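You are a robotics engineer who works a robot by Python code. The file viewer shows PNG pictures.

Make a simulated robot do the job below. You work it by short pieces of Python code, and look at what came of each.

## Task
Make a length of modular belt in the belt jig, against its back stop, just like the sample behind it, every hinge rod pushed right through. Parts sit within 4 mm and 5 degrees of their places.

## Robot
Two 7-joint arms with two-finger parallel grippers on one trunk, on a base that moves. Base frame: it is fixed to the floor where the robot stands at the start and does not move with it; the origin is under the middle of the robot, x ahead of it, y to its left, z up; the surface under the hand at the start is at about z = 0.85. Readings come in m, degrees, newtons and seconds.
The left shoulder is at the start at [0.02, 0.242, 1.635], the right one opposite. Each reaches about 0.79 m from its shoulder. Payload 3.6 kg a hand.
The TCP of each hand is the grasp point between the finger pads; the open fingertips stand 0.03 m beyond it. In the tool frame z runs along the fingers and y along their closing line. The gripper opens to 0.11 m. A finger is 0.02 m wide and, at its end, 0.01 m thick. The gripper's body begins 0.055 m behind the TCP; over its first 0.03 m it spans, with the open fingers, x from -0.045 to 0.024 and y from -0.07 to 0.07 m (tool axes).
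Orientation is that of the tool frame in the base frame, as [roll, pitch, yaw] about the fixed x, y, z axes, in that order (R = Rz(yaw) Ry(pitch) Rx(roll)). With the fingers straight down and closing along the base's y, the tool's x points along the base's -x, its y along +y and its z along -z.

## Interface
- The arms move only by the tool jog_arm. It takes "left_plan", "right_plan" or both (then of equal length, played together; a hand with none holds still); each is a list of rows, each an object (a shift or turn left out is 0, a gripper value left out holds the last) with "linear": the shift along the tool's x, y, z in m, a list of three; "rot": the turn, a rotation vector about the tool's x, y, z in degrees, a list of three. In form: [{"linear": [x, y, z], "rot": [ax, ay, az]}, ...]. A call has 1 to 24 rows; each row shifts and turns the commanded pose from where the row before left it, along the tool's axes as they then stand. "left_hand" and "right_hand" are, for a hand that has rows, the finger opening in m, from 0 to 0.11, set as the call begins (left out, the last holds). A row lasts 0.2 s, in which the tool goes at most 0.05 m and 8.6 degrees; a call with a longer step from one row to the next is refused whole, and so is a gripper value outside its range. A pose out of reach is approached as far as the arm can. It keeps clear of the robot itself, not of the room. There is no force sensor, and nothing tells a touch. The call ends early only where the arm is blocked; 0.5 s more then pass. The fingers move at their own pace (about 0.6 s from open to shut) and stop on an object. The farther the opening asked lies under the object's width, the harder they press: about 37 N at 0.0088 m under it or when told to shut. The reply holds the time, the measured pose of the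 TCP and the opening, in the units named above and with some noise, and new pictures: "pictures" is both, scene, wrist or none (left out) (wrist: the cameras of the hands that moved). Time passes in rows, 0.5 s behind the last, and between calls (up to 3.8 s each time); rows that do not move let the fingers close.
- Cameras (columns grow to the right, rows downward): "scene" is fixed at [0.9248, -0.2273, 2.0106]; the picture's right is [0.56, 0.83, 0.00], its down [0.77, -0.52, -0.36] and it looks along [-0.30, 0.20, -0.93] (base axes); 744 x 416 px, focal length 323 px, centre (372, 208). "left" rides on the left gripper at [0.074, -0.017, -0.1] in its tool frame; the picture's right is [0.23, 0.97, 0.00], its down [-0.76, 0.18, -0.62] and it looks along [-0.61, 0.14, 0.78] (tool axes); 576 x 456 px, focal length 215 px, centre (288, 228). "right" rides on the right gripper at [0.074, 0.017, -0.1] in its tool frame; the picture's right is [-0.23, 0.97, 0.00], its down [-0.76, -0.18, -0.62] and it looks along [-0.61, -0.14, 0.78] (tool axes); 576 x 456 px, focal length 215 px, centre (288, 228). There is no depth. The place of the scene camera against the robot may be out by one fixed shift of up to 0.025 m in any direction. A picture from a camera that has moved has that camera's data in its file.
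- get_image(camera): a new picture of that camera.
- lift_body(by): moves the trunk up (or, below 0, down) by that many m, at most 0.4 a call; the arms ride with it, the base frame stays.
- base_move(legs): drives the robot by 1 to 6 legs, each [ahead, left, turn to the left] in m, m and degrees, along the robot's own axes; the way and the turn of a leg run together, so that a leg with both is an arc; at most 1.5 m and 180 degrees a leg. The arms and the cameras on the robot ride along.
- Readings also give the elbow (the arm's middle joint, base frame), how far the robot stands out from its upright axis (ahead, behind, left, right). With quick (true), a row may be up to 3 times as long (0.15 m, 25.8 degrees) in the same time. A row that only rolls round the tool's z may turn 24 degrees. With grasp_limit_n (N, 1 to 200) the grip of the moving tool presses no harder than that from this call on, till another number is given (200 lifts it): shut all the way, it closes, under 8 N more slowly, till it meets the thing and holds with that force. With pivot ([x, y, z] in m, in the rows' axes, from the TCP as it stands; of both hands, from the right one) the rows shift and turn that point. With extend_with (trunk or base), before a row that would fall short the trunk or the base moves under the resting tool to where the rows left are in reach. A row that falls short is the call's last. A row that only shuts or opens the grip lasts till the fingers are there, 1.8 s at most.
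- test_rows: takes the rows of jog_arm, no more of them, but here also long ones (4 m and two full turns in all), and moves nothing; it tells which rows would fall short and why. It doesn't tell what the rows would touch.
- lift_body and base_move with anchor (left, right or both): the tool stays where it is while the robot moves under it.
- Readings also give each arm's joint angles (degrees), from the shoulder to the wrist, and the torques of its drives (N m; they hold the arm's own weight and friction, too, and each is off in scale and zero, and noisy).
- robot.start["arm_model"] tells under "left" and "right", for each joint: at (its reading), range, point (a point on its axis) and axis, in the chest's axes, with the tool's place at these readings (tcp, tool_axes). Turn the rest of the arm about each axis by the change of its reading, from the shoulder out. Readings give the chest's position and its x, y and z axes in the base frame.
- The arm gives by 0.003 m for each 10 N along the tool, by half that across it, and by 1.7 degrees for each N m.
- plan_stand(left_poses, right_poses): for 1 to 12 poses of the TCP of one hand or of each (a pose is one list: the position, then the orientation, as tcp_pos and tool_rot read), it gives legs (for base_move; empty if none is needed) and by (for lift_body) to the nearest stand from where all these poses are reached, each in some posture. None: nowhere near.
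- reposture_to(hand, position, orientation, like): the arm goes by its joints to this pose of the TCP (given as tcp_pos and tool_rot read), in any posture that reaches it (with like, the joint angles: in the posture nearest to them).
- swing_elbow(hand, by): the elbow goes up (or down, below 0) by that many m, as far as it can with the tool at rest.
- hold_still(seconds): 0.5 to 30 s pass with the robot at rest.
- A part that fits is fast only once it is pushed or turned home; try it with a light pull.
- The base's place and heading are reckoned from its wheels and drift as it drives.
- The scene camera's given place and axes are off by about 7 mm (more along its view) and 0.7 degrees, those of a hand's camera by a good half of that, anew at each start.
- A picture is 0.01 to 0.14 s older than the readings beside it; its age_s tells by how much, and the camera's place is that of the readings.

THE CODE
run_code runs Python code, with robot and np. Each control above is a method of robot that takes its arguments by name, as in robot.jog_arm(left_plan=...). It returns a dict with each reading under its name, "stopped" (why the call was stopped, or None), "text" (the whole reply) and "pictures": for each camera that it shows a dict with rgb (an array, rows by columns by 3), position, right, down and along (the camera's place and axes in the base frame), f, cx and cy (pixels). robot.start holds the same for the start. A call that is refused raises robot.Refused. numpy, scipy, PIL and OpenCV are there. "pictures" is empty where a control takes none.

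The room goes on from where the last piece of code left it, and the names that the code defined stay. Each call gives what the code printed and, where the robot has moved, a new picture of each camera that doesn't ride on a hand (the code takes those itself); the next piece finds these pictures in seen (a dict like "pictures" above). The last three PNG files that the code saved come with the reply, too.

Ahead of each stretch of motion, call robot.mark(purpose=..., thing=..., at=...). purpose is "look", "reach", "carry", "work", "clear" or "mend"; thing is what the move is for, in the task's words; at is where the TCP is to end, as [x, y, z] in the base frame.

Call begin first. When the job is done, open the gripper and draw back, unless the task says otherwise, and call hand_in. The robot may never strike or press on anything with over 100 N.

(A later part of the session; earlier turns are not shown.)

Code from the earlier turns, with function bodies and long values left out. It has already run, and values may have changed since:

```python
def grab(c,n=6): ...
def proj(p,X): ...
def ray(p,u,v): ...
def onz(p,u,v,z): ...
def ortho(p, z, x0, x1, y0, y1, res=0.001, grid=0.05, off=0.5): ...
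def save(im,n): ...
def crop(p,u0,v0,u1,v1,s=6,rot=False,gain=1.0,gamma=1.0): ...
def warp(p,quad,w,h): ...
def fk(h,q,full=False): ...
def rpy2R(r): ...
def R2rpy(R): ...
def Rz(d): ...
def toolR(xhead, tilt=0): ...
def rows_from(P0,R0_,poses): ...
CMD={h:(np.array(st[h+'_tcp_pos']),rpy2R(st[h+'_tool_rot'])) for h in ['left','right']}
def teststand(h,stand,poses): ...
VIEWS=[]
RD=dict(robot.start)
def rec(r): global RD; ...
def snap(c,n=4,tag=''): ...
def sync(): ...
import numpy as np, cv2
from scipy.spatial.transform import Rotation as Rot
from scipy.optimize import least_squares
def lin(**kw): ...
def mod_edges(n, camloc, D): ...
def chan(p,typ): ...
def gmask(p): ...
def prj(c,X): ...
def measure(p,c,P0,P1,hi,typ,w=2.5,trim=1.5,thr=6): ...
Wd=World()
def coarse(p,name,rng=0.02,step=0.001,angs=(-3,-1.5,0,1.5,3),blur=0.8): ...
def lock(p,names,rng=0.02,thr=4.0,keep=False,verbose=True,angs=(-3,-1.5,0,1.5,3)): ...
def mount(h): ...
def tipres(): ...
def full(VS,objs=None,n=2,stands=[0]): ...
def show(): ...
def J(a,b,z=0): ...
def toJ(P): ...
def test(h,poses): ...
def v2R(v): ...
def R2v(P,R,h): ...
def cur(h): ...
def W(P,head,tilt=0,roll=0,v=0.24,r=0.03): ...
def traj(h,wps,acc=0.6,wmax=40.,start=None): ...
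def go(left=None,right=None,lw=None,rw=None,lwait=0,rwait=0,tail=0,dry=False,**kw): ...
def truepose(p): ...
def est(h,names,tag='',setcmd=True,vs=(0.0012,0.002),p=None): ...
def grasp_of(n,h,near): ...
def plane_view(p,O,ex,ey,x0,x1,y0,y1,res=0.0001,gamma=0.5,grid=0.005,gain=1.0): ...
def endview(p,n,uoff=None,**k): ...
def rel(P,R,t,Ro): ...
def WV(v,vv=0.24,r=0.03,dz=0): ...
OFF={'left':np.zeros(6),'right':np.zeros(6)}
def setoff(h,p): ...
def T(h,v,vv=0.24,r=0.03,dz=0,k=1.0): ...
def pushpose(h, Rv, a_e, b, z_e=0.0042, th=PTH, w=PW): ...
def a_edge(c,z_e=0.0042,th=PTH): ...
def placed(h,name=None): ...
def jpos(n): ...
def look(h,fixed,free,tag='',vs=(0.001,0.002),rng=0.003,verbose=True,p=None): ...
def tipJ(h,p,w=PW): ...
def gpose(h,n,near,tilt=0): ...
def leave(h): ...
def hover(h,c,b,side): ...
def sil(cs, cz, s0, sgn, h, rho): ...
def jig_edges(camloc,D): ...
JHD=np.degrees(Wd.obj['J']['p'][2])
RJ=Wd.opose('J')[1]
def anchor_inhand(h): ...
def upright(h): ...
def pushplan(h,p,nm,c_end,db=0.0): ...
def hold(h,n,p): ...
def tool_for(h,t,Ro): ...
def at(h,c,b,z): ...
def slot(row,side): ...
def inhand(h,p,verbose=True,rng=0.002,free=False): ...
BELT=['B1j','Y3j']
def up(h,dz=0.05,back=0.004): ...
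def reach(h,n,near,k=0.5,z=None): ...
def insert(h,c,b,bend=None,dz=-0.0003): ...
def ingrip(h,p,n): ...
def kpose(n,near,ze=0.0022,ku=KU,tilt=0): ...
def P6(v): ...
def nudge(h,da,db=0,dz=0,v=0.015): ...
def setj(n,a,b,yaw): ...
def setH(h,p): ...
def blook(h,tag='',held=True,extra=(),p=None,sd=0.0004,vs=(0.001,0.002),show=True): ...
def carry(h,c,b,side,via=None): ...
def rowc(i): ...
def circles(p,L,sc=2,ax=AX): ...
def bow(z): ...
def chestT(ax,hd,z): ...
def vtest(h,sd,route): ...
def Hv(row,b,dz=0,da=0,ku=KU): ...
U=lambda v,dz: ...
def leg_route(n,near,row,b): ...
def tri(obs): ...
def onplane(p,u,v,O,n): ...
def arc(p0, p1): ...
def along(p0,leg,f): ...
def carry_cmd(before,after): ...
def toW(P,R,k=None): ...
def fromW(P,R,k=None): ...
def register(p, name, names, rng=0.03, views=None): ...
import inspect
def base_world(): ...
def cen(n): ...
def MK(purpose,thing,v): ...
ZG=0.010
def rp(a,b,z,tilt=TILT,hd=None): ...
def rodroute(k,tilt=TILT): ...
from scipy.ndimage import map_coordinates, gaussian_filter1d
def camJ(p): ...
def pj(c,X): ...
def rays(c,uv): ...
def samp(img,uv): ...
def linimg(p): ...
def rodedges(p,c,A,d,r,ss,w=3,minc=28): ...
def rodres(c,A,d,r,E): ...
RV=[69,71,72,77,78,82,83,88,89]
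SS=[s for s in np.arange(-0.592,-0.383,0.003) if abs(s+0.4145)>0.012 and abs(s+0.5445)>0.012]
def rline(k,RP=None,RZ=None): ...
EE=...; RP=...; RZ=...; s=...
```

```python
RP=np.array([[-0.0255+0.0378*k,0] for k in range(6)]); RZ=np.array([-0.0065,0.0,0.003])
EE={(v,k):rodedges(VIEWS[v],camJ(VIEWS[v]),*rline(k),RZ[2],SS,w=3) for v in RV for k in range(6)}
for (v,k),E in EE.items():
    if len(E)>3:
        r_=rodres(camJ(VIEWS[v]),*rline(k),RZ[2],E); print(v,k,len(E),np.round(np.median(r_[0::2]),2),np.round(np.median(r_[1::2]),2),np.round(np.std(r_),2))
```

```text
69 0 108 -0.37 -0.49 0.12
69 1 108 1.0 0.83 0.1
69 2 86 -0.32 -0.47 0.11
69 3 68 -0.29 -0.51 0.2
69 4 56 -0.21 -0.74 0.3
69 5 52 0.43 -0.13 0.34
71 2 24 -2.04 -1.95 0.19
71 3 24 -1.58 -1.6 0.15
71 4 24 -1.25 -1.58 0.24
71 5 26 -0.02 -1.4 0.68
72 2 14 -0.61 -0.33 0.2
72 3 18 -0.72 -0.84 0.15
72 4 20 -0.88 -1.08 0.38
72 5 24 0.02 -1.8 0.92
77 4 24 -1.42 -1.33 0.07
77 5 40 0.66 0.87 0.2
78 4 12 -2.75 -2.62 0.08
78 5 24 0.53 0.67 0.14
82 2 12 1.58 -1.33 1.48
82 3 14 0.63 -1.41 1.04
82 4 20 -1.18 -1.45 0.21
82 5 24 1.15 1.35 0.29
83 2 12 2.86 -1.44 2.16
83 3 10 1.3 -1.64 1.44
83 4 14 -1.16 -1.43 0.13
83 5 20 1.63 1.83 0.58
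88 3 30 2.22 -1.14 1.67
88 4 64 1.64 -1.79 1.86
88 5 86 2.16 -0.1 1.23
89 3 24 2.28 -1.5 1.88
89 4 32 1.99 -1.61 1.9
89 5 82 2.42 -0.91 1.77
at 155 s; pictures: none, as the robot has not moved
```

```python
def good(c,A,d,E,mx=0.5):
    out=[]
    for e in E:
        n=np.cross(d,A+e[0]*d-c[0]); n/=np.linalg.norm(n)
        if e[1]*n[2]>-mx: out.append(e)
    return out
RP=np.array([[-0.0255+0.0378*k,0] for k in range(6)]); RZ=np.array([-0.0065,0.0,0.003])
CJ={v:camJ(VIEWS[v]) for v in RV}
EE={(v,k):good(CJ[v],*rline(k),rodedges(VIEWS[v],CJ[v],*rline(k),RZ[2],SS,w=3)) for v in RV for k in range(6)}
EE={k:v for k,v in EE.items() if len(v)>=6}
x0=np.r_[RP.ravel(),RZ,np.zeros(6*len(RV))]
def F(dx):
    x=x0+dx*1e-3; rp_=x[:12].reshape(6,2); rz=x[12:15]; res=[]
    for (v,k),E in EE.items():
        c=CJ[v]; dv=x[15+6*RV.index(v):21+6*RV.index(v)]; c=(c[0]+dv[:3],Rot.from_rotvec(dv[3:]).as_matrix()@c[1],*c[2:])
        res.append(rodres(c,*rline(k,rp_,rz),rz[2],E)/0.4)
    res.append((dx[15:].reshape(-1,6)/[0.5,0.5,0.5,2,2,2]).ravel()); res.append(dx[:15]/([3,10]*6+[3,5,0.5]))
    return np.concatenate(res)
sol=least_squares(F,np.zeros(len(x0)),loss='soft_l1'); x=x0+sol.x*1e-3
RP=x[:12].reshape(6,2); RZ=x[12:15]
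print('res',np.median(np.abs(sol.fun))*0.4)
print(np.round(RP[:,0]*1000,2),np.round(np.degrees(RP[:,1]),2),np.round(RZ[0]*1000,2),np.degrees(RZ[1]),RZ[2]*1000)
print(np.round(x[15:].reshape(-1,6)*[1000,1000,1000,57.3,57.3,57.3],2))
```

```text
res 0.058460811779925285
[-25.27  11.43  50.63  88.44 126.39 163.01] [0.09 0.1  0.1  0.07 0.15 0.21] -6.7 -0.08413241128818959 2.9834499463290416
[[-0.12 -0.    0.27  0.02  0.   -0.02]
 [-0.22 -0.   -0.16 -0.07  0.03  0.11]
 [ 0.59  0.   -0.45 -0.07  0.07  0.01]
 [-0.11  0.   -0.56 -0.04  0.02 -0.02]
 [-0.34 -0.   -0.12 -0.01  0.03  0.03]
 [ 0.38 -0.    0.11 -0.01  0.02 -0.07]
 [ 0.48 -0.    0.16 -0.01 -0.03  0.06]
 [-0.04 -0.    0.22 -0.03  0.04 -0.05]
 [-0.39  0.    0.35  0.01  0.08  0.05]]
at 155 s; pictures: none, as the robot has not moved
```

```python
BG=-0.511; RW=0.030; RZ0=-0.0067
OFF['right']=np.array([0.004,-0.0045,-0.001,0,0,0])
def rodreach(k,via=None):
    ar=RP[k,0]
    return (via or [])+[T('right',rp(ar,BG+0.01,0.045),0.24,0.025),T('right',rp(ar,BG,0.016),0.12)]
w=rodreach(0,via=[WV(np.array([*J(-0.13,-0.33,0.085),JHD+228,16,0]),0.24,0.08)])
print(go(right=w,rw=RW,dry=True))
print(test('right',[(v[:3],v2R(v)) for v in [x_[0] for x_ in w]+rodroute(0)[1:]+rodroute(1)]))
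```

```text
right (15 rows): every row is in reach
right hand would fall short: row 11, 13, 14, 15, 16 (row 11: joint 3, 5 at its end (1 is at the shoulder); short by 0.004 m and 0.0 degrees; another posture of the arm reaches the last pose; with extend_with the robot looks for a place from which the rows are in reach)
at 155 s; pictures: scene
```

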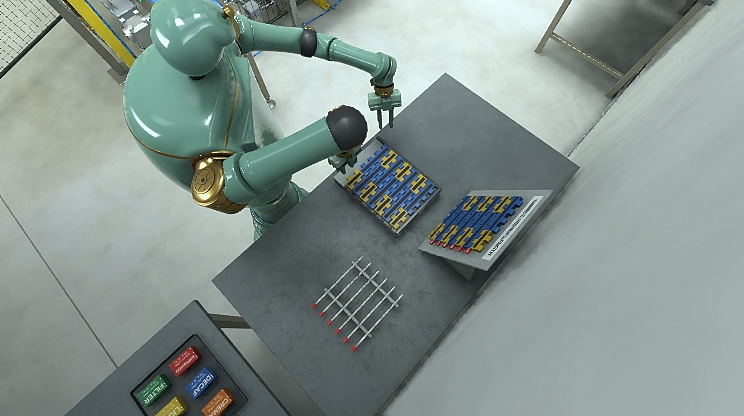

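```python
AM=robot.start['arm_model']['right']
q0=np.array(AM['at']); lim=np.array(AM['range'])
def fkc(q):
    R=np.eye(3); t=np.zeros(3); pts=[]
    for i in range(7):
        p=np.array(AM['point'][i]); ax=np.array(AM['axis'][i]); ax=ax/np.linalg.norm(ax)
        pts.append(R@p+t)
        Q=Rot.from_rotvec(ax*np.radians(q[i]-q0[i])).as_matrix()
        t=R@(p-Q@p)+t; R=R@Q
    return R@np.array(AM['tcp'])+t,R@np.array(AM['tool_axes']).T,pts
Cc=np.array(RD['chest position']); Rc=np.array(RD['chest axes']).T
def fkw(q):
    t,R,pts=fkc(q); P,Rw=toW(Cc+Rc@t,Rc@R); return P,Rw,[toJ(toW(Cc+Rc@x,Rc)[0]) for x in pts]
qn=np.array(RD['right_joint angles']); P,Rw,pts=fkw(qn); print(np.round(toJ(P),3),np.round(toJ(cur('right')[:3]),3),np.round(pts[1],3),np.round(pts[3],3),np.round(pts[5],3))
def ik(v,qs,q3=None,wq=1e-4):
    Pt,Rt=v[:3],v2R(v)
    def f(q):
        P,R,_=fkw(q); r=np.r_[(P-Pt)*100,Rot.from_matrix(R@Rt.T).as_rotvec()*20,(q-qs)*wq]
        return r if q3 is None else np.r_[r,(q[2]-q3)*0.1]
    s=least_squares(f,qs); return s.x,np.abs(s.fun[:6]).max()
def marg(q): return np.minimum(q-lim[:,0],lim[:,1]-q).min()
# follow the straight path in small steps from the present posture
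route=[cur('right')]+[x_[0] for x_ in w]
q=qn.copy()
for a_,b_ in zip(route[:-1],route[1:]):
    for f_ in np.linspace(0,1,7)[1:]: q,e=ik(a_+(b_-a_)*f_,q,wq=1e-3)
    print(np.round(q),round(e,3),np.round(fkw(q)[2][3],3))
qh=q.copy()
for name,v in (('rod0',rodroute(0)[1]),('rod5',rodroute(5)[1]),('h1 in',rodroute(0)[4]),('h6 pre',rodroute(5)[3]),('h6 in',rodroute(5)[4])):
    print(name); q,e=ik(v,qh,wq=1e-3)
    for q3 in range(-140,61,20):
        q,e=ik(v,q,q3); print('  ',np.round(q),round(e,3),'marg',round(marg(q)),'elbow',np.round(fkw(q)[2][3],3))
```

```text
[-0.277 -0.199  0.103] [-0.278 -0.193  0.104] [-0.289 -0.546  0.44 ] [-0.149 -0.284  0.538] [-0.277 -0.2    0.293]
[ 115.   25. -167.  137.   39.  -52.  159.] 0.0 [-0.03  -0.39   0.523]
[ 123.   56. -213.  120.  -67.  -47.  169.] 0.0 [ 0.018 -0.576  0.498]
[ 115.   61. -206.  115.  -68.  -46.  167.] 0.0 [ 0.02  -0.592  0.469]
rod0
   [  74.   96. -140.  110. -113.   -6.  170.] 0.0 marg 2 elbow [-0.044 -0.741  0.424]
   [  52.   94. -120.  110. -102.   -9.  162.] 0.0 marg 10 elbow [-0.036 -0.732  0.428]
   [  31.   94. -100.  110.  -98.  -11.  160.] 0.0 marg 12 elbow [-0.032 -0.725  0.431]
   [ 10.  94. -80. 110. -95. -12. 159.] 0.0 marg 13 elbow [-0.028 -0.72   0.433]
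   [-11.  94. -60. 110. -93. -14. 158.] 0.0 marg 14 elbow [-0.024 -0.714  0.435]
   [-33.  96. -40. 110. -89. -17. 158.] 0.0 marg 14 elbow [-0.018 -0.703  0.438]
   [-62. 105. -20. 110. -79. -30. 161.] 0.0 marg 4 elbow [ 0.005 -0.656  0.447]
   [-70. 107. -14. 109. -77. -33. 162.] 0.799 marg -4 elbow [ 0.008 -0.646  0.438]
   [ -77.   75.   20.  110. -253.   -8.  304.] 0.0 marg -132 elbow [-0.077 -0.774  0.401]
   [-106.   84.   40.  110. -296.    6.  347.] 0.0 marg -175 elbow [-0.044 -0.741  0.423]
   [-128.   86.   60.  110. -287.    9.  338.] 0.0 marg -166 elbow [-0.037 -0.732  0.428]
rod5
   [  77.   78. -140.   65. -159.  -41.  249.] 0.0 marg -77 elbow [-0.    -0.66   0.397]
   [  62.   81. -120.   65. -170.  -40.  255.] 0.0 marg -83 elbow [-0.007 -0.673  0.389]
   [  46.   82. -100.   65. -178.  -41.  260.] 0.0 marg -88 elbow [-0.012 -0.681  0.383]
   [  30.   82.  -80.   65. -185.  -41.  265.] 0.0 marg -93 elbow [-0.017 -0.689  0.377]
   [  14.   81.  -60.   65. -192.  -42.  269.] 0.0 marg -97 elbow [-0.023 -0.696  0.369]
   [  -1.   78.  -40.   65. -202.  -44.  275.] 0.0 marg -103 elbow [-0.031 -0.704  0.358]
   [ -12.   74.  -20.   65. -214.  -49.  284.] 0.0 marg -112 elbow [-0.044 -0.714  0.34 ]
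   [ -17.   64.   -0.   65. -232.  -59.  294.] 0.0 marg -122 elbow [-0.068 -0.721  0.303]
   [ -12.   50.   20.   65. -251.  -78.  304.] 0.0 marg -132 elbow [-0.099 -0.705  0.248]
   [  -1.   36.   40.   65. -267. -100.  308.] 0.0 marg -136 elbow [-0.122 -0.652  0.197]
   [  14.   25.   60.   65. -285. -119.  305.] 0.0 marg -133 elbow [-0.123 -0.58   0.177]
h1 in
   [  88.   55. -140.  107.   14.  -22.   85.] 0.0 marg 7 elbow [ 0.022 -0.531  0.401]
   [  74.   62. -120.  107.   35.  -26.   58.] 0.0 marg 27 elbow [ 0.016 -0.568  0.371]
   [  58.   64. -100.  107.   45.  -31.   43.] 0.0 marg 37 elbow [ 0.006 -0.593  0.344]
   [ 42.  64. -80. 107.  52. -37.  33.] 0.0 marg 37 elbow [-0.008 -0.612  0.319]
   [ 27.  62. -60. 107.  57. -43.  25.] 0.0 marg 37 elbow [-0.026 -0.628  0.291]
   [ 13.  55. -40. 107.  61. -52.  17.] 0.0 marg 37 elbow [-0.055 -0.642  0.255]
   [  2.  43. -20. 107.  63. -65.   7.] 0.0 marg 37 elbow [-0.106 -0.645  0.205]
   [ -3.  22.  -0. 107.  63. -84.  -5.] 0.0 marg 37 elbow [-0.19  -0.612  0.15 ]
   [   2.   -2.   20.  107.   57. -103.  -21.] 0.0 marg 21 elbow [-0.278 -0.527  0.128]
   [  13.  -21.   40.  107.   47. -113.  -38.] 0.0 marg 2 elbow [-0.323 -0.433  0.15 ]
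   [  27.  -31.   60.  107.   35. -114.  -55.] 0.0 marg -8 elbow [-0.332 -0.361  0.191]
h6 pre
   [  62.   57. -140.  137.   -4.  -70.  112.] 0.0 marg 7 elbow [ 0.002 -0.569  0.326]
   [  45.   64. -120.  137.   -2.  -65.   97.] 0.0 marg 7 elbow [-0.012 -0.621  0.313]
   [  27.   67. -100.  137.    0.  -62.   86.] 0.0 marg 7 elbow [-0.03  -0.656  0.302]
   [ 10.  67. -80. 137.   3. -60.  77.] 0.0 marg 7 elbow [-0.05  -0.685  0.292]
   [ -8.  64. -60. 137.   7. -58.  65.] 0.0 marg 7 elbow [-0.077 -0.713  0.281]
   [-25.  57. -40. 137.  13. -56.  50.] 0.0 marg 7 elbow [-0.12  -0.744  0.266]
   [-39.  41. -20. 137.  24. -58.  24.] 0.0 marg 7 elbow [-0.208 -0.774  0.241]
   [-45.   8.  -0. 137.  42. -70. -15.] 0.0 marg 7 elbow [-0.375 -0.743  0.212]
   [-39. -28.  20. 137.  52. -91. -46.] 0.0 marg -5 elbow [-0.498 -0.603  0.214]
   [ -25.  -48.   40.  137.   54. -104.  -62.] 0.0 marg -25 elbow [-0.516 -0.491  0.232]
   [  -8.  -56.   60.  137.   53. -111.  -72.] 0.0 marg -33 elbow [-0.504 -0.424  0.248]
h6 in
   [  79.   33. -140.  125.   17.  -66.  120.] 0.0 marg 7 elbow [-0.014 -0.424  0.354]
   [  63.   44. -120.  125.   21.  -67.   99.] 0.0 marg 19 elbow [-0.01  -0.493  0.307]
   [  46.   48. -100.  125.   25.  -68.   84.] 0.0 marg 19 elbow [-0.026 -0.543  0.269]
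   [ 28.  48. -80. 125.  27. -70.  70.] 0.0 marg 19 elbow [-0.054 -0.583  0.236]
   [ 11.  44. -60. 125.  30. -72.  56.] 0.0 marg 19 elbow [-0.097 -0.618  0.203]
   [ -5.  33. -40. 125.  32. -76.  38.] 0.0 marg 19 elbow [-0.168 -0.646  0.169]
   [-18.  12. -20. 125.  34. -82.  12.] 0.0 marg 19 elbow [-0.289 -0.646  0.143]
   [-23. -20.  -0. 125.  32. -89. -22.] 0.0 marg 3 elbow [-0.436 -0.57   0.164]
   [-18. -47.  20. 125.  28. -91. -51.] 0.0 marg -24 elbow [-0.5   -0.462  0.225]
   [ -5. -60.  40. 125.  24. -91. -68.] 0.0 marg -37 elbow [-0.504 -0.396  0.269]
   [ 11. -67.  60. 125.  22. -90. -79.] 0.0 marg -44 elbow [-0.495 -0.359  0.297]
at 155 s; pictures: none, as the robot has not moved
```

```python
vh=rp(RP[0,0],BG+0.005,0.075)
for q3 in (-20,0,10,20,30):
    qt,e=ik(vh,np.array([0,30,q3,110,75,-85,-25.]),q3); print(np.round(qt),round(e,3),np.round(fkw(qt)[2][3],3))
qt,e=ik(vh,np.array([0,30,0,110,75,-85,-25.]),0)
for f_ in np.linspace(0,1,11):
    q=qn+(qt-qn)*f_; P,R,pts=fkw(q); print(round(f_,1),'tcp',np.round(toJ(P),3),'z axis',np.round(RJ.T@R[:,2],2),'cam',np.round(toJ(P+R@[0.074,0.017,-0.1]),3),'elbow',np.round(pts[3],3))
print('left tcp',toJ(cur('left')[:3]))
```

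```text
[-62. 135. -39. 123.  85.  63. -35.] 0.393 [ 0.015 -0.517  0.509]
[-62.  46.  38. 123.  94. -55. -30.] 0.798 [-0.195 -0.825  0.332]
[-62.  45.  38. 123.  95. -56. -30.] 0.594 [-0.197 -0.825  0.331]
[-62.  45.  39. 123.  95. -57. -30.] 0.393 [-0.199 -0.826  0.331]
[-62.  45.  39. 123.  96. -58. -30.] 0.195 [-0.201 -0.826  0.33 ]
0.0 tcp [-0.277 -0.199  0.103] z axis [ 0.    0.01 -1.  ] cam [-0.351 -0.182  0.202] elbow [-0.149 -0.284  0.538]
0.1 tcp [-0.424 -0.227  0.107] z axis [-0.41 -0.07 -0.91] cam [-0.452 -0.231  0.229] elbow [-0.122 -0.281  0.45 ]
0.2 tcp [-0.516 -0.231  0.164] z axis [-0.73 -0.06 -0.68] cam [-0.49  -0.254  0.285] elbow [-0.109 -0.302  0.362]
0.3 tcp [-0.539 -0.205  0.229] z axis [-0.91  0.05 -0.4 ] cam [-0.475 -0.255  0.325] elbow [-0.108 -0.345  0.282]
0.4 tcp [-0.5   -0.166  0.263] z axis [-0.95  0.26 -0.17] cam [-0.429 -0.247  0.327] elbow [-0.118 -0.408  0.217]
0.5 tcp [-0.419 -0.141  0.25 ] z axis [-0.86  0.51 -0.06] cam [-0.37  -0.249  0.291] elbow [-0.135 -0.486  0.174]
0.6 tcp [-0.322 -0.154  0.197] z axis [-0.69  0.72 -0.1 ] cam [-0.307 -0.275  0.227] elbow [-0.157 -0.571  0.157]
0.7 tcp [-0.228 -0.212  0.131] z axis [-0.49  0.83 -0.26] cam [-0.245 -0.333  0.157] elbow [-0.178 -0.656  0.169]
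0.8 tcp [-0.147 -0.306  0.079] z axis [-0.3   0.83 -0.47] cam [-0.181 -0.424  0.103] elbow [-0.193 -0.731  0.206]
0.9 tcp [-0.081 -0.413  0.059] z axis [-0.13  0.72 -0.68] cam [-0.114 -0.53   0.088] elbow [-0.2   -0.789  0.264]
1.0 tcp [-0.026 -0.506  0.075] z axis [ 0.    0.54 -0.84] cam [-0.044 -0.623  0.119] elbow [-0.195 -0.825  0.332]
left tcp [-0.3    0.03   0.125]
at 155 s; pictures: none, as the robot has not moved
```

```python
def swivel(q):
    P,R,pts=fkw(q); S=pts[1]; Wr=pts[5]; E=pts[3]; n=(Wr-S)/np.linalg.norm(Wr-S); up_=np.array([0,0,1.])-n[2]*n; up_/=np.linalg.norm(up_); rt=np.cross(n,up_)
    return np.degrees(np.arctan2((E-S)@rt,(E-S)@up_))
def iks(v,qs,sw):
    Pt,Rt=v[:3],v2R(v)
    def f(q):
        P,R,_=fkw(q); return np.r_[(P-Pt)*100,Rot.from_matrix(R@Rt.T).as_rotvec()*20,((swivel(q)-sw+180)%360-180)*0.1]
    s=least_squares(f,qs); return (s.x+180)%360-180,np.abs(s.fun).max()
print('now',swivel(qn))
for name,v in (('rod0',rodroute(0)[1]),('rod2',rodroute(2)[1]),('rod5',rodroute(5)[1]),('h1 pre',rodroute(0)[3]),('h1 in',rodroute(0)[4]),('h6 pre',rodroute(5)[3]),('h6 in',rodroute(5)[4])):
    print(name); q=np.array([0,30,20,110,75,-85,-25.]); 
    for sw in range(160,19,-20):
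        q,e=iks(v,q,sw); print('  ',sw,np.round(q),round(e,3),'marg',round(marg(q)),'elbow',np.round(fkw(q)[2][3],3))
```

```text
now 34.05570719461482
rod0
   160 [ -14.   -0.   57.  110.   89. -121.  -41.] 0.0 marg 23 elbow [-0.314 -0.621  0.137]
   140 [ -27.    9.   46.  110.   90. -102.  -41.] 0.0 marg 32 elbow [-0.305 -0.695  0.165]
   120 [-37.  21.  37. 110.  91. -82. -41.] 0.0 marg 29 elbow [-0.277 -0.756  0.207]
   100 [-47.  35.  29. 110.  91. -62. -42.] 0.0 marg 19 elbow [-0.233 -0.796  0.26 ]
   80 [-56.  49.  23. 110.  93. -43. -43.] 0.0 marg 10 elbow [-0.178 -0.812  0.315]
   60 [-66.  64.  19. 110.  96. -23. -45.] 0.0 marg 0 elbow [-0.119 -0.8    0.368]
   40 [-84.  79.  23. 110. 132.  -4. -80.] 0.0 marg -18 elbow [-0.064 -0.762  0.41 ]
   20 [147.  84. 140. 110.  82.  17. -31.] 0.0 marg 7 elbow [-0.018 -0.703  0.438]
rod2
   160 [  -8.   12.   55.   96.   89. -118.  -42.] 0.0 marg 35 elbow [-0.239 -0.628  0.142]
   140 [ -19.   21.   44.   96.   93. -100.  -42.] 0.0 marg 44 elbow [-0.23  -0.693  0.169]
   120 [-29.  32.  35.  96.  97. -82. -44.] 0.0 marg 37 elbow [-0.207 -0.744  0.212]
   100 [-39.  45.  27.  96. 101. -64. -47.] 0.0 marg 27 elbow [-0.171 -0.776  0.263]
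   80 [-48.  58.  20.  96. 109. -45. -53.] 0.0 marg 18 elbow [-0.128 -0.786  0.318]
   60 [-57.  71.  15.  96. 125. -28. -66.] 0.0 marg 9 elbow [-0.082 -0.771  0.37 ]
   40 [ -80.   85.   23.   96.  170.  -16. -106.] 0.0 marg -14 elbow [-0.04  -0.734  0.412]
   20 [ 123.   80.  165.   96. -125.  -22. -157.] 0.0 marg -18 elbow [-0.005 -0.679  0.439]
rod5
   160 [   6.   30.   49.   65.   85. -109.  -53.] 0.0 marg 53 elbow [-0.125 -0.62   0.184]
   140 [ -3.  38.  37.  65.  95. -96. -53.] 0.0 marg 61 elbow [-0.119 -0.663  0.204]
   120 [-10.  47.  24.  65. 106. -83. -55.] 0.0 marg 56 elbow [-0.106 -0.696  0.235]
   100 [-15.  57.  11.  65. 117. -69. -60.] 0.0 marg 47 elbow [-0.085 -0.716  0.273]
   80 [-16.  67.  -5.  65. 133. -56. -68.] 0.0 marg 31 elbow [-0.061 -0.72   0.314]
   60 [ -6.  77. -32.  65. 154. -46. -82.] 0.0 marg 10 elbow [-0.035 -0.708  0.352]
   40 [  47.   82. -101.   65. -177.  -41. -100.] 0.0 marg -13 elbow [-0.012 -0.681  0.384]
   20 [  87.   75. -157.   65. -145.  -42. -119.] 0.0 marg -10 elbow [ 0.007 -0.642  0.404]
h1 pre
   160 [ -16.    5.   31.  117.   74. -103.  -26.] 0.0 marg 27 elbow [-0.296 -0.631  0.139]
   140 [-23.  20.  21. 117.  75. -86. -20.] 0.0 marg 27 elbow [-0.251 -0.695  0.167]
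   120 [-28.  36.  12. 117.  73. -69. -15.] 0.0 marg 27 elbow [-0.195 -0.738  0.211]
   100 [-31.  52.   2. 117.  69. -52.  -7.] 0.0 marg 27 elbow [-0.133 -0.754  0.264]
   80 [-28.  68. -12. 117.  60. -35.   5.] 0.0 marg 27 elbow [-0.074 -0.741  0.321]
   60 [ 11.  82. -61. 116.  36. -21.  34.] 0.0 marg 28 elbow [-0.025 -0.702  0.375]
   40 [  96.   75. -157.  116.  -15.  -19.   96.] 0.0 marg -10 elbow [ 0.009 -0.64   0.419]
   20 [ 105.   59. -177.  116.  -41.  -31.  140.] 0.0 marg -30 elbow [ 0.024 -0.563  0.447]
h1 in
   160 [ -2.  15.   6. 107.  62. -91. -10.] 0.0 marg 37 elbow [-0.22  -0.59   0.138]
   140 [ -2.  30.  -7. 107.  63. -78.  -1.] 0.0 marg 37 elbow [-0.16  -0.629  0.167]
   120 [  3.  45. -22. 107.  63. -64.   8.] 0.0 marg 37 elbow [-0.099 -0.646  0.212]
   100 [ 17.  58. -46. 107.  60. -49.  19.] 0.0 marg 37 elbow [-0.045 -0.638  0.266]
   80 [ 46.  64. -84. 107.  51. -35.  35.] 0.0 marg 37 elbow [-0.004 -0.608  0.325]
   60 [  78.   60. -126.  107.   30.  -25.   65.] 0.0 marg 21 elbow [ 0.018 -0.558  0.38 ]
   40 [  95.   48. -153.  107.   -6.  -22.  113.] 0.0 marg -6 elbow [ 0.02  -0.495  0.424]
   20 [ 102.   34. -170.  107.  -29.  -31.  155.] 0.0 marg -23 elbow [ 0.    -0.426  0.453]
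h6 pre
   160 [-45.   9.  -1. 137.  42. -70. -14.] 0.0 marg 7 elbow [-0.37  -0.746  0.213]
   140 [-44.  27. -10. 137.  33. -62.   5.] 0.0 marg 7 elbow [-0.283 -0.774  0.226]
   120 [-37.  44. -23. 137.  22. -57.  28.] 0.0 marg 7 elbow [-0.192 -0.772  0.245]
   100 [-22.  59. -44. 137.  11. -57.  53.] 0.0 marg 7 elbow [-0.109 -0.738  0.269]
   80 [ 14.  67. -85. 137.   2. -60.  79.] 0.0 marg 7 elbow [-0.044 -0.677  0.295]
   60 [  54.   61. -130.  137.   -3.  -67.  104.] 0.0 marg 7 elbow [-0.004 -0.597  0.319]
   40 [  73.   47. -154.  137.   -4.  -77.  127.] 0.0 marg -7 elbow [ 0.005 -0.507  0.339]
   20 [  80.   30. -168.  137.   -0.  -87.  149.] 0.0 marg -21 elbow [-0.017 -0.418  0.352]
h6 in
   160 [-13.  23. -28. 125.  33. -80.  24.] 0.0 marg 19 elbow [-0.231 -0.652  0.151]
   140 [ -1.  37. -45. 125.  32. -75.  42.] 0.0 marg 19 elbow [-0.148 -0.641  0.177]
   120 [ 18.  46. -68. 125.  29. -71.  61.] 0.0 marg 19 elbow [-0.078 -0.605  0.216]
   100 [ 43.  49. -97. 125.  25. -68.  82.] 0.0 marg 19 elbow [-0.03  -0.55   0.264]
   80 [  66.   43. -124.  125.   21.  -67.  103.] 0.0 marg 19 elbow [-0.009 -0.482  0.315]
   60 [  81.   31. -143.  125.   17.  -66.  125.] 0.0 marg 4 elbow [-0.018 -0.409  0.363]
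   40 [  91.   16. -157.  125.   13.  -68.  147.] 0.0 marg -10 elbow [-0.056 -0.341  0.402]
   20 [  96.   -1. -168.  125.   11.  -71.  169.] 0.0 marg -21 elbow [-0.118 -0.284  0.428]
at 155 s; pictures: none, as the robot has not moved
```

```python
def simj(qa,qb):
    out=[]
    for f_ in np.linspace(0,1,9):
        q=qa+(qb-qa)*f_; P,R,pts=fkw(q); out.append((toJ(P),np.degrees(np.arccos(-R[2,2])),pts[3]))
    X=np.array([o[0] for o in out]); d=X[-1]-X[0]; d/=np.linalg.norm(d); dev=np.linalg.norm(np.cross(X-X[0],d),axis=1)
    return X,dev.max(),max(o[1] for o in out)
for (a_,b_,z_,hd_,tl_) in [(-0.2,-0.27,0.10,250,15),(-0.15,-0.32,0.10,250,20),(-0.15,-0.32,0.10,270,33),(-0.10,-0.38,0.10,270,33),(-0.10,-0.38,0.10,255,15),(-0.05,-0.46,0.09,270,25)]:
    v=rp(a_,b_,z_,tl_,JHD+hd_)
    for sw in (100,120):
        q,e=iks(v,np.array([0,40,-30,120,60,-70,20.]),sw); X,dev,tm=simj(qn,q)
        print((a_,b_,z_,hd_,tl_),sw,np.round(q),'dev',round(dev,3),'zmin',round(X[:,2].min(),3),'zmax',round(X[:,2].max(),3),'amin',round(X[:,0].min(),3),'tilt',round(tm))
```

```text
(-0.2, -0.27, 0.1, 250, 15) 100 [  59.   49.  -89.  136.   74. -102.  105.] dev 0.067 zmin 0.096 zmax 0.11 amin -0.327 tilt 15
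(-0.2, -0.27, 0.1, 250, 15) 120 [  34.   44.  -62.  136.   77. -119.   99.] dev 0.111 zmin 0.094 zmax 0.124 amin -0.386 tilt 19
(-0.15, -0.32, 0.1, 250, 20) 100 [ 33.  64. -65. 142.  63. -94.  88.] dev 0.099 zmin 0.096 zmax 0.116 amin -0.369 tilt 26
(-0.15, -0.32, 0.1, 250, 20) 120 [   6.   52.  -34.  142.   66. -109.   78.] dev 0.151 zmin 0.097 zmax 0.154 amin -0.438 tilt 37
(-0.15, -0.32, 0.1, 270, 33) 100 [ -5.  66. -31. 142.  49. -68.  47.] dev 0.15 zmin 0.098 zmax 0.161 amin -0.447 tilt 52
(-0.15, -0.32, 0.1, 270, 33) 120 [-17.  49. -12. 142.  57. -81.  33.] dev 0.198 zmin 0.101 zmax 0.208 amin -0.496 tilt 60
(-0.1, -0.38, 0.1, 270, 33) 100 [-41.  56.  13. 140.  66. -64.  16.] dev 0.211 zmin 0.103 zmax 0.232 amin -0.503 tilt 72
(-0.1, -0.38, 0.1, 270, 33) 120 [-34.  39.  17. 140.  74. -82.   8.] dev 0.247 zmin 0.103 zmax 0.274 amin -0.531 tilt 74
(-0.1, -0.38, 0.1, 255, 15) 100 [-12.  68. -14. 141.  73. -92.  59.] dev 0.152 zmin 0.103 zmax 0.168 amin -0.441 tilt 48
(-0.1, -0.38, 0.1, 255, 15) 120 [ -17.   50.   -1.  141.   78. -110.   54.] dev 0.189 zmin 0.103 zmax 0.205 amin -0.478 tilt 50
(-0.05, -0.46, 0.09, 270, 25) 100 [-51.  48.  33. 133.  84. -75.  -2.] dev 0.229 zmin 0.094 zmax 0.255 amin -0.523 tilt 77
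(-0.05, -0.46, 0.09, 270, 25) 120 [-39.  33.  34. 133.  89. -96.  -4.] dev 0.256 zmin 0.099 zmax 0.295 amin -0.53 tilt 75
at 155 s; pictures: none, as the robot has not moved
```

```python
for (a_,b_,z_,hd_,tl_) in [(-0.10,-0.28,0.10,240,10),(-0.10,-0.28,0.10,250,15),(-0.06,-0.30,0.10,250,15),(-0.06,-0.30,0.10,235,10),(-0.04,-0.34,0.10,250,10),(-0.03,-0.38,0.10,250,10),(-0.13,-0.27,0.10,230,10)]:
    v=rp(a_,b_,z_,tl_,JHD+hd_)
    for sw in (100,120):
        q,e=iks(v,np.array([0,40,-30,120,60,-70,20.]),sw); X,dev,tm=simj(qn,q)
        print((a_,b_,z_,hd_,tl_),sw,np.round(q),'dev',round(dev,3),'zmin',round(X[:,2].min(),3),'zmax',round(X[:,2].max(),3),'amin',round(X[:,0].min(),3),'tilt',round(tm))
```

```text
(-0.1, -0.28, 0.1, 240, 10) 100 [  49.   59.  -69.  126.   84. -100.   90.] dev 0.039 zmin 0.101 zmax 0.12 amin -0.335 tilt 19
(-0.1, -0.28, 0.1, 240, 10) 120 [  25.   49.  -40.  126.   86. -120.   89.] dev 0.071 zmin 0.101 zmax 0.147 amin -0.397 tilt 26
(-0.1, -0.28, 0.1, 250, 15) 100 [ 44.  61. -65. 129.  77. -94.  77.] dev 0.046 zmin 0.101 zmax 0.123 amin -0.348 tilt 23
(-0.1, -0.28, 0.1, 250, 15) 120 [  20.   50.  -36.  129.   79. -112.   73.] dev 0.079 zmin 0.101 zmax 0.154 amin -0.412 tilt 31
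(-0.06, -0.3, 0.1, 250, 15) 100 [ 32.  65. -51. 126.  79. -91.  66.] dev 0.049 zmin 0.102 zmax 0.134 amin -0.365 tilt 30
(-0.06, -0.3, 0.1, 250, 15) 120 [  12.   51.  -23.  126.   81. -110.   63.] dev 0.083 zmin 0.103 zmax 0.17 amin -0.423 tilt 36
(-0.06, -0.3, 0.1, 235, 10) 100 [ 40.  63. -58. 124.  85. -99.  86.] dev 0.04 zmin 0.102 zmax 0.127 amin -0.347 tilt 23
(-0.06, -0.3, 0.1, 235, 10) 120 [  19.   51.  -29.  124.   87. -119.   84.] dev 0.072 zmin 0.103 zmax 0.159 amin -0.405 tilt 30
(-0.04, -0.34, 0.1, 250, 10) 100 [ 18.  68. -35. 126.  86. -95.  60.] dev 0.068 zmin 0.103 zmax 0.144 amin -0.383 tilt 35
(-0.04, -0.34, 0.1, 250, 10) 120 [   4.   52.  -13.  126.   88. -116.   59.] dev 0.102 zmin 0.103 zmax 0.18 amin -0.43 tilt 39
(-0.03, -0.38, 0.1, 250, 10) 100 [ -5.  69. -11. 128.  86. -95.  54.] dev 0.105 zmin 0.099 zmax 0.163 amin -0.422 tilt 45
(-0.03, -0.38, 0.1, 250, 10) 120 [  -8.   51.    1.  128.   89. -116.   52.] dev 0.133 zmin 0.103 zmax 0.198 amin -0.451 tilt 46
(-0.13, -0.27, 0.1, 230, 10) 100 [  55.   54.  -78.  127.   85. -104.  110.] dev 0.042 zmin 0.1 zmax 0.115 amin -0.326 tilt 14
(-0.13, -0.27, 0.1, 230, 10) 120 [  31.   46.  -49.  127.   87. -124.  108.] dev 0.072 zmin 0.099 zmax 0.137 amin -0.386 tilt 20
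at 155 s; pictures: none, as the robot has not moved
```

```python
RW=0.028
v=rp(-0.10,-0.28,0.10,10,JHD+240); q,e=iks(v,np.array([40,50,-60,126,84,-100,90.]),106)
P,R=fromW(v[:3],v2R(v))
MK('reach','hinge rod',rp(RP[0,0],BG,RZ0))
r=rec(robot.reposture_to(hand='right',position=[float(x) for x in P],orientation=[float(x) for x in R2rpy(R)],like=[float(x) for x in q]))
CMD['right']=(v[:3].copy(),v2R(v))
print(r['text']); print(np.round(q),np.round(np.array(RD['right_tcp_pos'])-P,4),np.round(R2rpy(R),2)); print(cur('right'),v)
pr=blook('right','belt top 2',held=False,vs=(0.003,0.004))
save(Wd.draw(pr,['J']+BELT,box=(0,0,576,340),sc=2.5),'a.png')
w=rodreach(0)
print(go(right=w,dry=True))
print(test('right',[(v[:3],v2R(v)) for v in rodroute(0)+rodroute(1)+rodroute(2)]))
print(test('right',[(v[:3],v2R(v)) for v in rodroute(0)[:2]+rodroute(3)+rodroute(4)+rodroute(5)]))
```

```text
time: 158.0
left_tcp_pos: [0.3256, 0.22, 1.0143]
left_tool_rot: [-179.6, 25.9, 160.3]
left_width: 0.0283
left_joint angles: [54.0, 25.1, -55.3, 81.5, 101.9, -96.8, -18.6]
left_joint torques: [12.17, 0.61, 4.61, 3.46, 0.45, 0.38, -0.14]
left_elbow: [0.0047, 0.0934, 1.1658]
right_tcp_pos: [0.5959, -0.0203, 1.003]
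right_tool_rot: [-179.7, 10.0, -104.3]
right_width: 0.0283
right_joint angles: [42.0, 56.9, -61.1, 126.1, 84.8, -105.1, 90.2]
right_joint torques: [10.24, 4.96, 5.12, 2.54, -0.05, -0.26, 0.02]
right_elbow: [0.7665, -0.2832, 1.1967]
trunk travel left (down, up): [-0.448, 0.315]
robot x, y, heading: [0.2474, -0.282, 71.0]
stands out: [0.558, 0.308, 0.431, 0.56]
chest position: [0.2533, -0.2649, 1.3331]
chest axes: [[0.3288, 0.9432, -0.0482], [-0.9443, 0.3292, -0.0001], [0.0158, 0.0455, 0.9988]]
[  40.   56.  -59.  126.   85. -106.   90.] [-0.0017  0.0006 -0.0003] [ 180.     10.   -104.41]
[  0.61386254  -0.04085576   1.00334926 252.99197718  10.
   0.        ] [  0.61386254  -0.04085576   1.00334926 252.99197718  10.
   0.        ]
view 99 n 192 res 0.27 vn [ 1.2 -0.9 -1.1] [ 0.06  0.03 -0.04] off [ 2.03 -0.56 -0.42 -0.04  0.09  0.15]
  Y3j [-25.5, -189.2, -0.0]; B4j [-63.1, -152.0, -0.0]; B2j [-100.2, -76.0, -0.0]; Y4j [-100.5, -190.1, -0.1]; Y2j [-137.6, -39.4, 0.0]; B5j [-137.9, -153.4, -0.1]; B6j [-175.2, -75.7, -0.1]; Y5j [-175.6, -191.1, 0.3]; Y6j [-212.7, -38.6, -0.0]; B7j [-213.1, -152.2, 0.0]; B3j [-250.6, -75.9, -0.0]; Y7j [-250.8, -190.3, 0.5]
right (8 rows): every row is in reach
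every row is in reach
every row is in reach
at 158 s; pictures: scene, a.png
```

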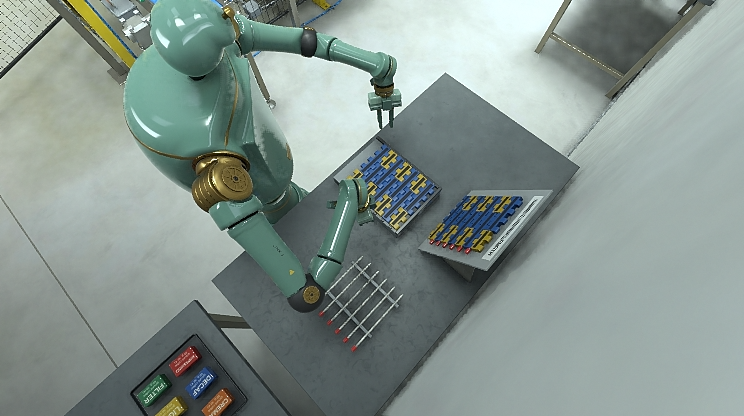

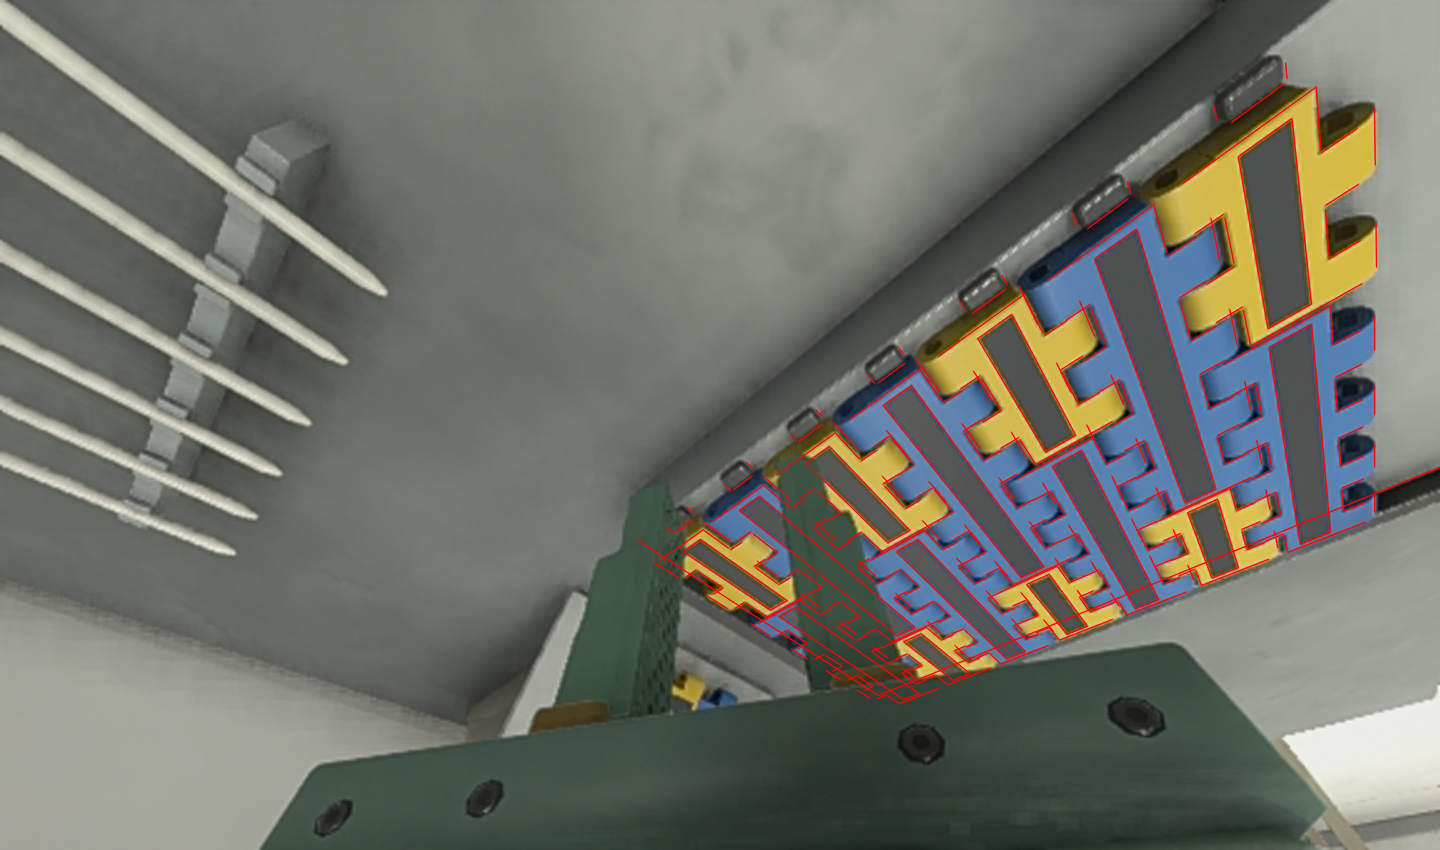

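```python
go(right=w)
def setcam(p,c):
    # store the fitted camera pose (jig frame) as this view's true tool pose
    tm,Rm=mount(p['cam'])[:2]; Rt=c[1]@Rm.T; Pt=c[0]-Rt@tm
    p['cj']=c; p['tool']=(Pt,Rt); OFF[p['cam']]=R2v(J(*Pt),RJ@Rt,p['cam'])-cur(p['cam'])
    return Pt,Rt
def move_c(c,dx,piv):
    Q=Rot.from_rotvec(dx[3:6]*1e-3).as_matrix(); return (piv+Q@(c[0]-piv)+dx[:3]*1e-3,Q@c[1],*c[2:])
def toolof(c,h='right'):
    tm,Rm=mount(h)[:2]; Rt=c[1]@Rm.T; return c[0]-Rt@tm,Rt
def racklook(ks,tag='',p=None,sig=(1.5,1.5,1.0,3,3,3),verbose=True):
    p=p or snap('right',4,tag); c0=camJ(p); piv=toolof(c0)[0]; dx=np.zeros(6)
    for w_ in (7,3,2):
        c=move_c(c0,dx,piv)
        EE={k:good(c,*rline(k),rodedges(p,c,*rline(k),RZ[2],SS,w=w_)) for k in ks}; EE={k:v for k,v in EE.items() if len(v)>=4}
        def F(dx): 
            c=move_c(c0,dx,piv); return np.concatenate([rodres(c,*rline(k),RZ[2],E)/0.4 for k,E in EE.items()]+[dx/sig])
        sol=least_squares(F,dx,loss='soft_l1'); dx=sol.x
    c=move_c(c0,dx,piv); Pt,Rt=setcam(p,c); p['EE']=EE
    G=Pt+Rt[:,2]*ZG
    if verbose: print('view',p['id'],{k:len(v) for k,v in EE.items()},'res',round(np.median(np.abs(sol.fun))*0.4,2),'dx',np.round(dx,1),'G',np.round(G*1000,1),'off',np.round(OFF['right']*[1000,1000,1000,1,1,1],2))
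    return p
def drawJ(p,c,lines=(),pts=(),box=None,sc=2.5,gamma=0.8):
    box=box or (0,0,576,340); im=crop(p,*box,sc,gamma=gamma).copy()
    for L in lines:
        uv,z=pj(c,np.array(L)); uv=(uv-box[:2])*sc
        for i in range(len(uv)-1):
            if z[i]>0.01 and z[i+1]>0.01: cv2.line(im,tuple(np.round(uv[i]*16).astype(int).tolist()),tuple(np.round(uv[i+1]*16).astype(int).tolist()),(255,0,0),1,cv2.LINE_AA,4)
    for X in pts:
        uv,z=pj(c,np.array(X)); cv2.drawMarker(im,tuple(np.round((uv-box[:2])*sc).astype(int).tolist()),(0,255,255),cv2.MARKER_CROSS,9,1)
    return im
def rodline(A,d,s0=-0.614,s1=-0.373): return [A+s*d for s in np.linspace(s0,s1,12)]
pr=racklook(range(6),'rod0 hover')
save(drawJ(pr,pr['cj'],[rodline(*rline(k)) for k in range(6)],box=(0,0,576,456),sc=2.5),'a.png')
```

```text
t=160.2 right rows=8 err mm [-0.1 -2.5 -0. ] deg [0.16 0.16 0.05] w 0.0283 q [70.7, 101.2, -132.4, 114.7, -17.9, 2.6, 68.5] chest z 1.3331
view 100 {0: 108, 1: 32, 2: 47, 3: 47, 4: 42, 5: 42} res 0.07 dx [ 1.7 -0.  -1.1 -3.8 -0.9  0.8] G [ -26.5 -512.1   17.5] off [ 1.11 -1.87  1.11  0.04 -0.03 -0.11]
at 160 s; pictures: scene, a.png
```

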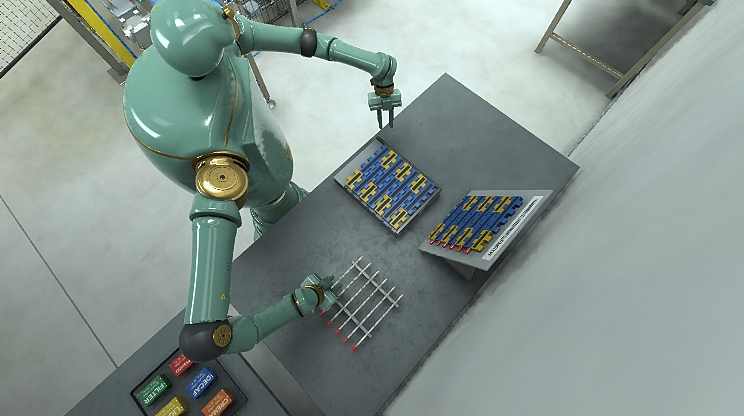

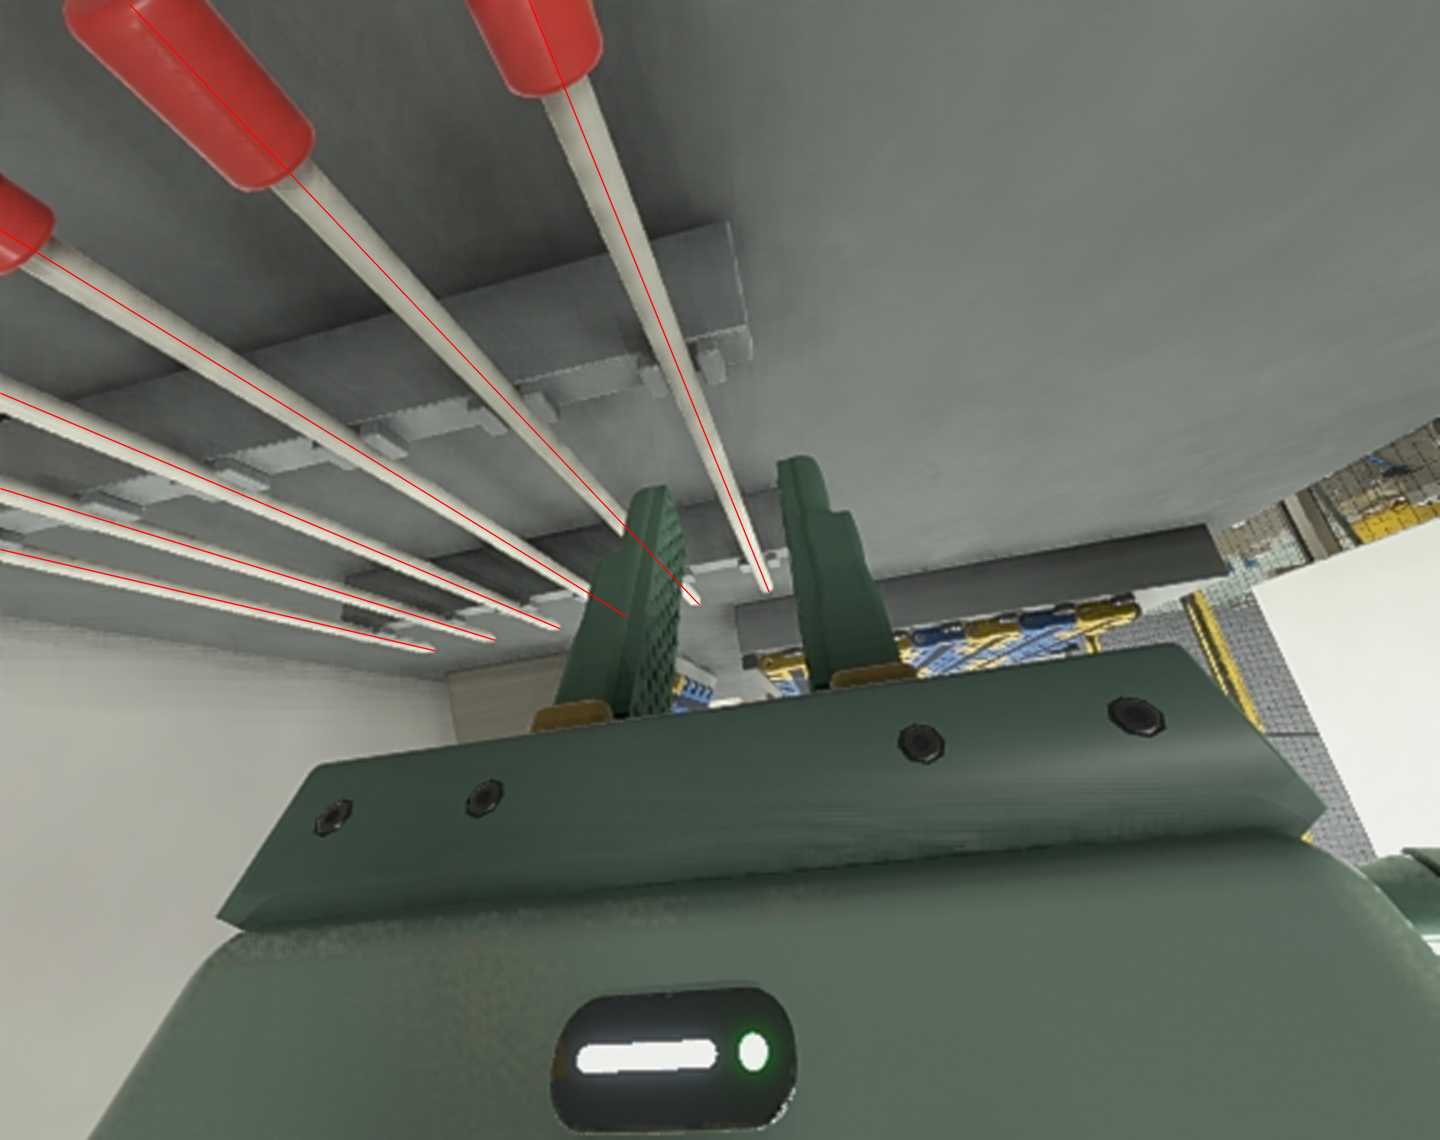

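```python
HA=np.array([-0.0442,-0.0816,-0.1190,-0.1567,-0.1942,-0.2319]); EB=np.array([-0.2273,-0.2275,-0.2287,-0.2285,-0.2275,-0.2277]); HZ=0.0065
def chain(k):
    ar=RP[k,0]; ah=HA[k]
    return [WV(rp(ar,BG,RZ0),0.05),WV(rp(ar,BG,0.02),0.1,0.015),WV(rp((ar+ah)/2,-0.44,0.03),0.2,0.03),WV(rp(ah,-0.378,HZ),0.12),WV(rp(ah,-0.258,HZ),0.08),WV(rp(ah,-0.385,HZ),0.2),WV(rp(ah,-0.256,HZ),0.1)]
print(go(right=chain(0)[:4],dry=True))
print(test('right',[(x_[0][:3],v2R(x_[0])) for x_ in chain(0)]))
for k in range(1,6):
    print(k,test('right',[(x_[0][:3],v2R(x_[0])) for x_ in chain(0)+[WV(rp(RP[k,0],BG,0.04))]+chain(k)])[:160])
print(swivel(np.array(RD['right_joint angles'])))
```

```text
right (7 rows): every row is in reach
every row is in reach
1 right hand would fall short: row 12, 13, 14, 15 (row 12: joint 1 at its end (1 is at the shoulder); short by 0.043 m and 0.0 degrees; another posture of the arm
2 right hand would fall short: row 9, 11 (row 9: joint 3, 5 at its end (1 is at the shoulder); short by 0.007 m and 0.0 degrees; another posture of the arm reache
3 right hand would fall short: row 9 (row 9: joint 3, 5 at its end (1 is at the shoulder); short by 0.016 m and 0.0 degrees; another posture of the arm reaches th
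4 right hand would fall short: row 9, 10 (row 9: joint 3, 5 at its end (1 is at the shoulder); short by 0.033 m and 0.0 degrees; another posture of the arm reache
5 right hand would fall short: row 8, 9, 10 (row 8: joint 3, 5 at its end (1 is at the shoulder); short by 0.019 m and 0.0 degrees; another posture of the arm rea
36.802838843288654
at 160 s; pictures: scene
```

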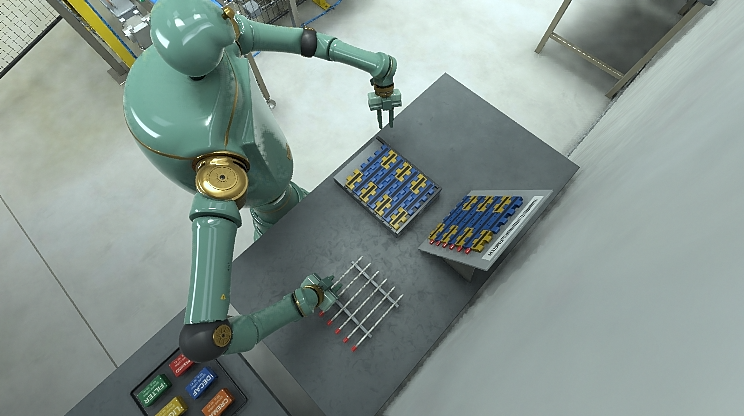

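```python
go(right=[T('right',rp(RP[0,0],BG,RZ0),0.05)])
pr=racklook(range(6),'rod0 grasp'); pg0=pr
Pt,Rt=pr['tool']; A,d=rline(0)
print('rod in tool',np.round(Rt.T@(A+BG*d-Pt)*1000,2),np.round(Rt.T@d,4))
save(drawJ(pr,pr['cj'],[rodline(*rline(k)) for k in range(6)],box=(0,0,576,340),sc=2.5),'a.png')
```

```text
t=164.0 right rows=3 err mm [ 1.1 -1.4 -0.1] deg [-0.11  0.33  0.27] w 0.0283 q [12.6, 93.5, -82.4, 110.1, 76.3, 11.9, -25.3] chest z 1.3334
view 101 {0: 108, 1: 7, 2: 31, 3: 47, 4: 41, 5: 41} res 0.1 dx [ 2.3 -0.  -0.4 -4.5 -1.6  0.4] G [ -23.7 -510.7   -6.9] off [ 2.61 -1.24  0.97  0.1  -0.19 -0.36]
rod in tool [0.13 1.56 9.74] [-0.8393 -0.005   0.5436]
at 164 s; pictures: scene, a.png
```

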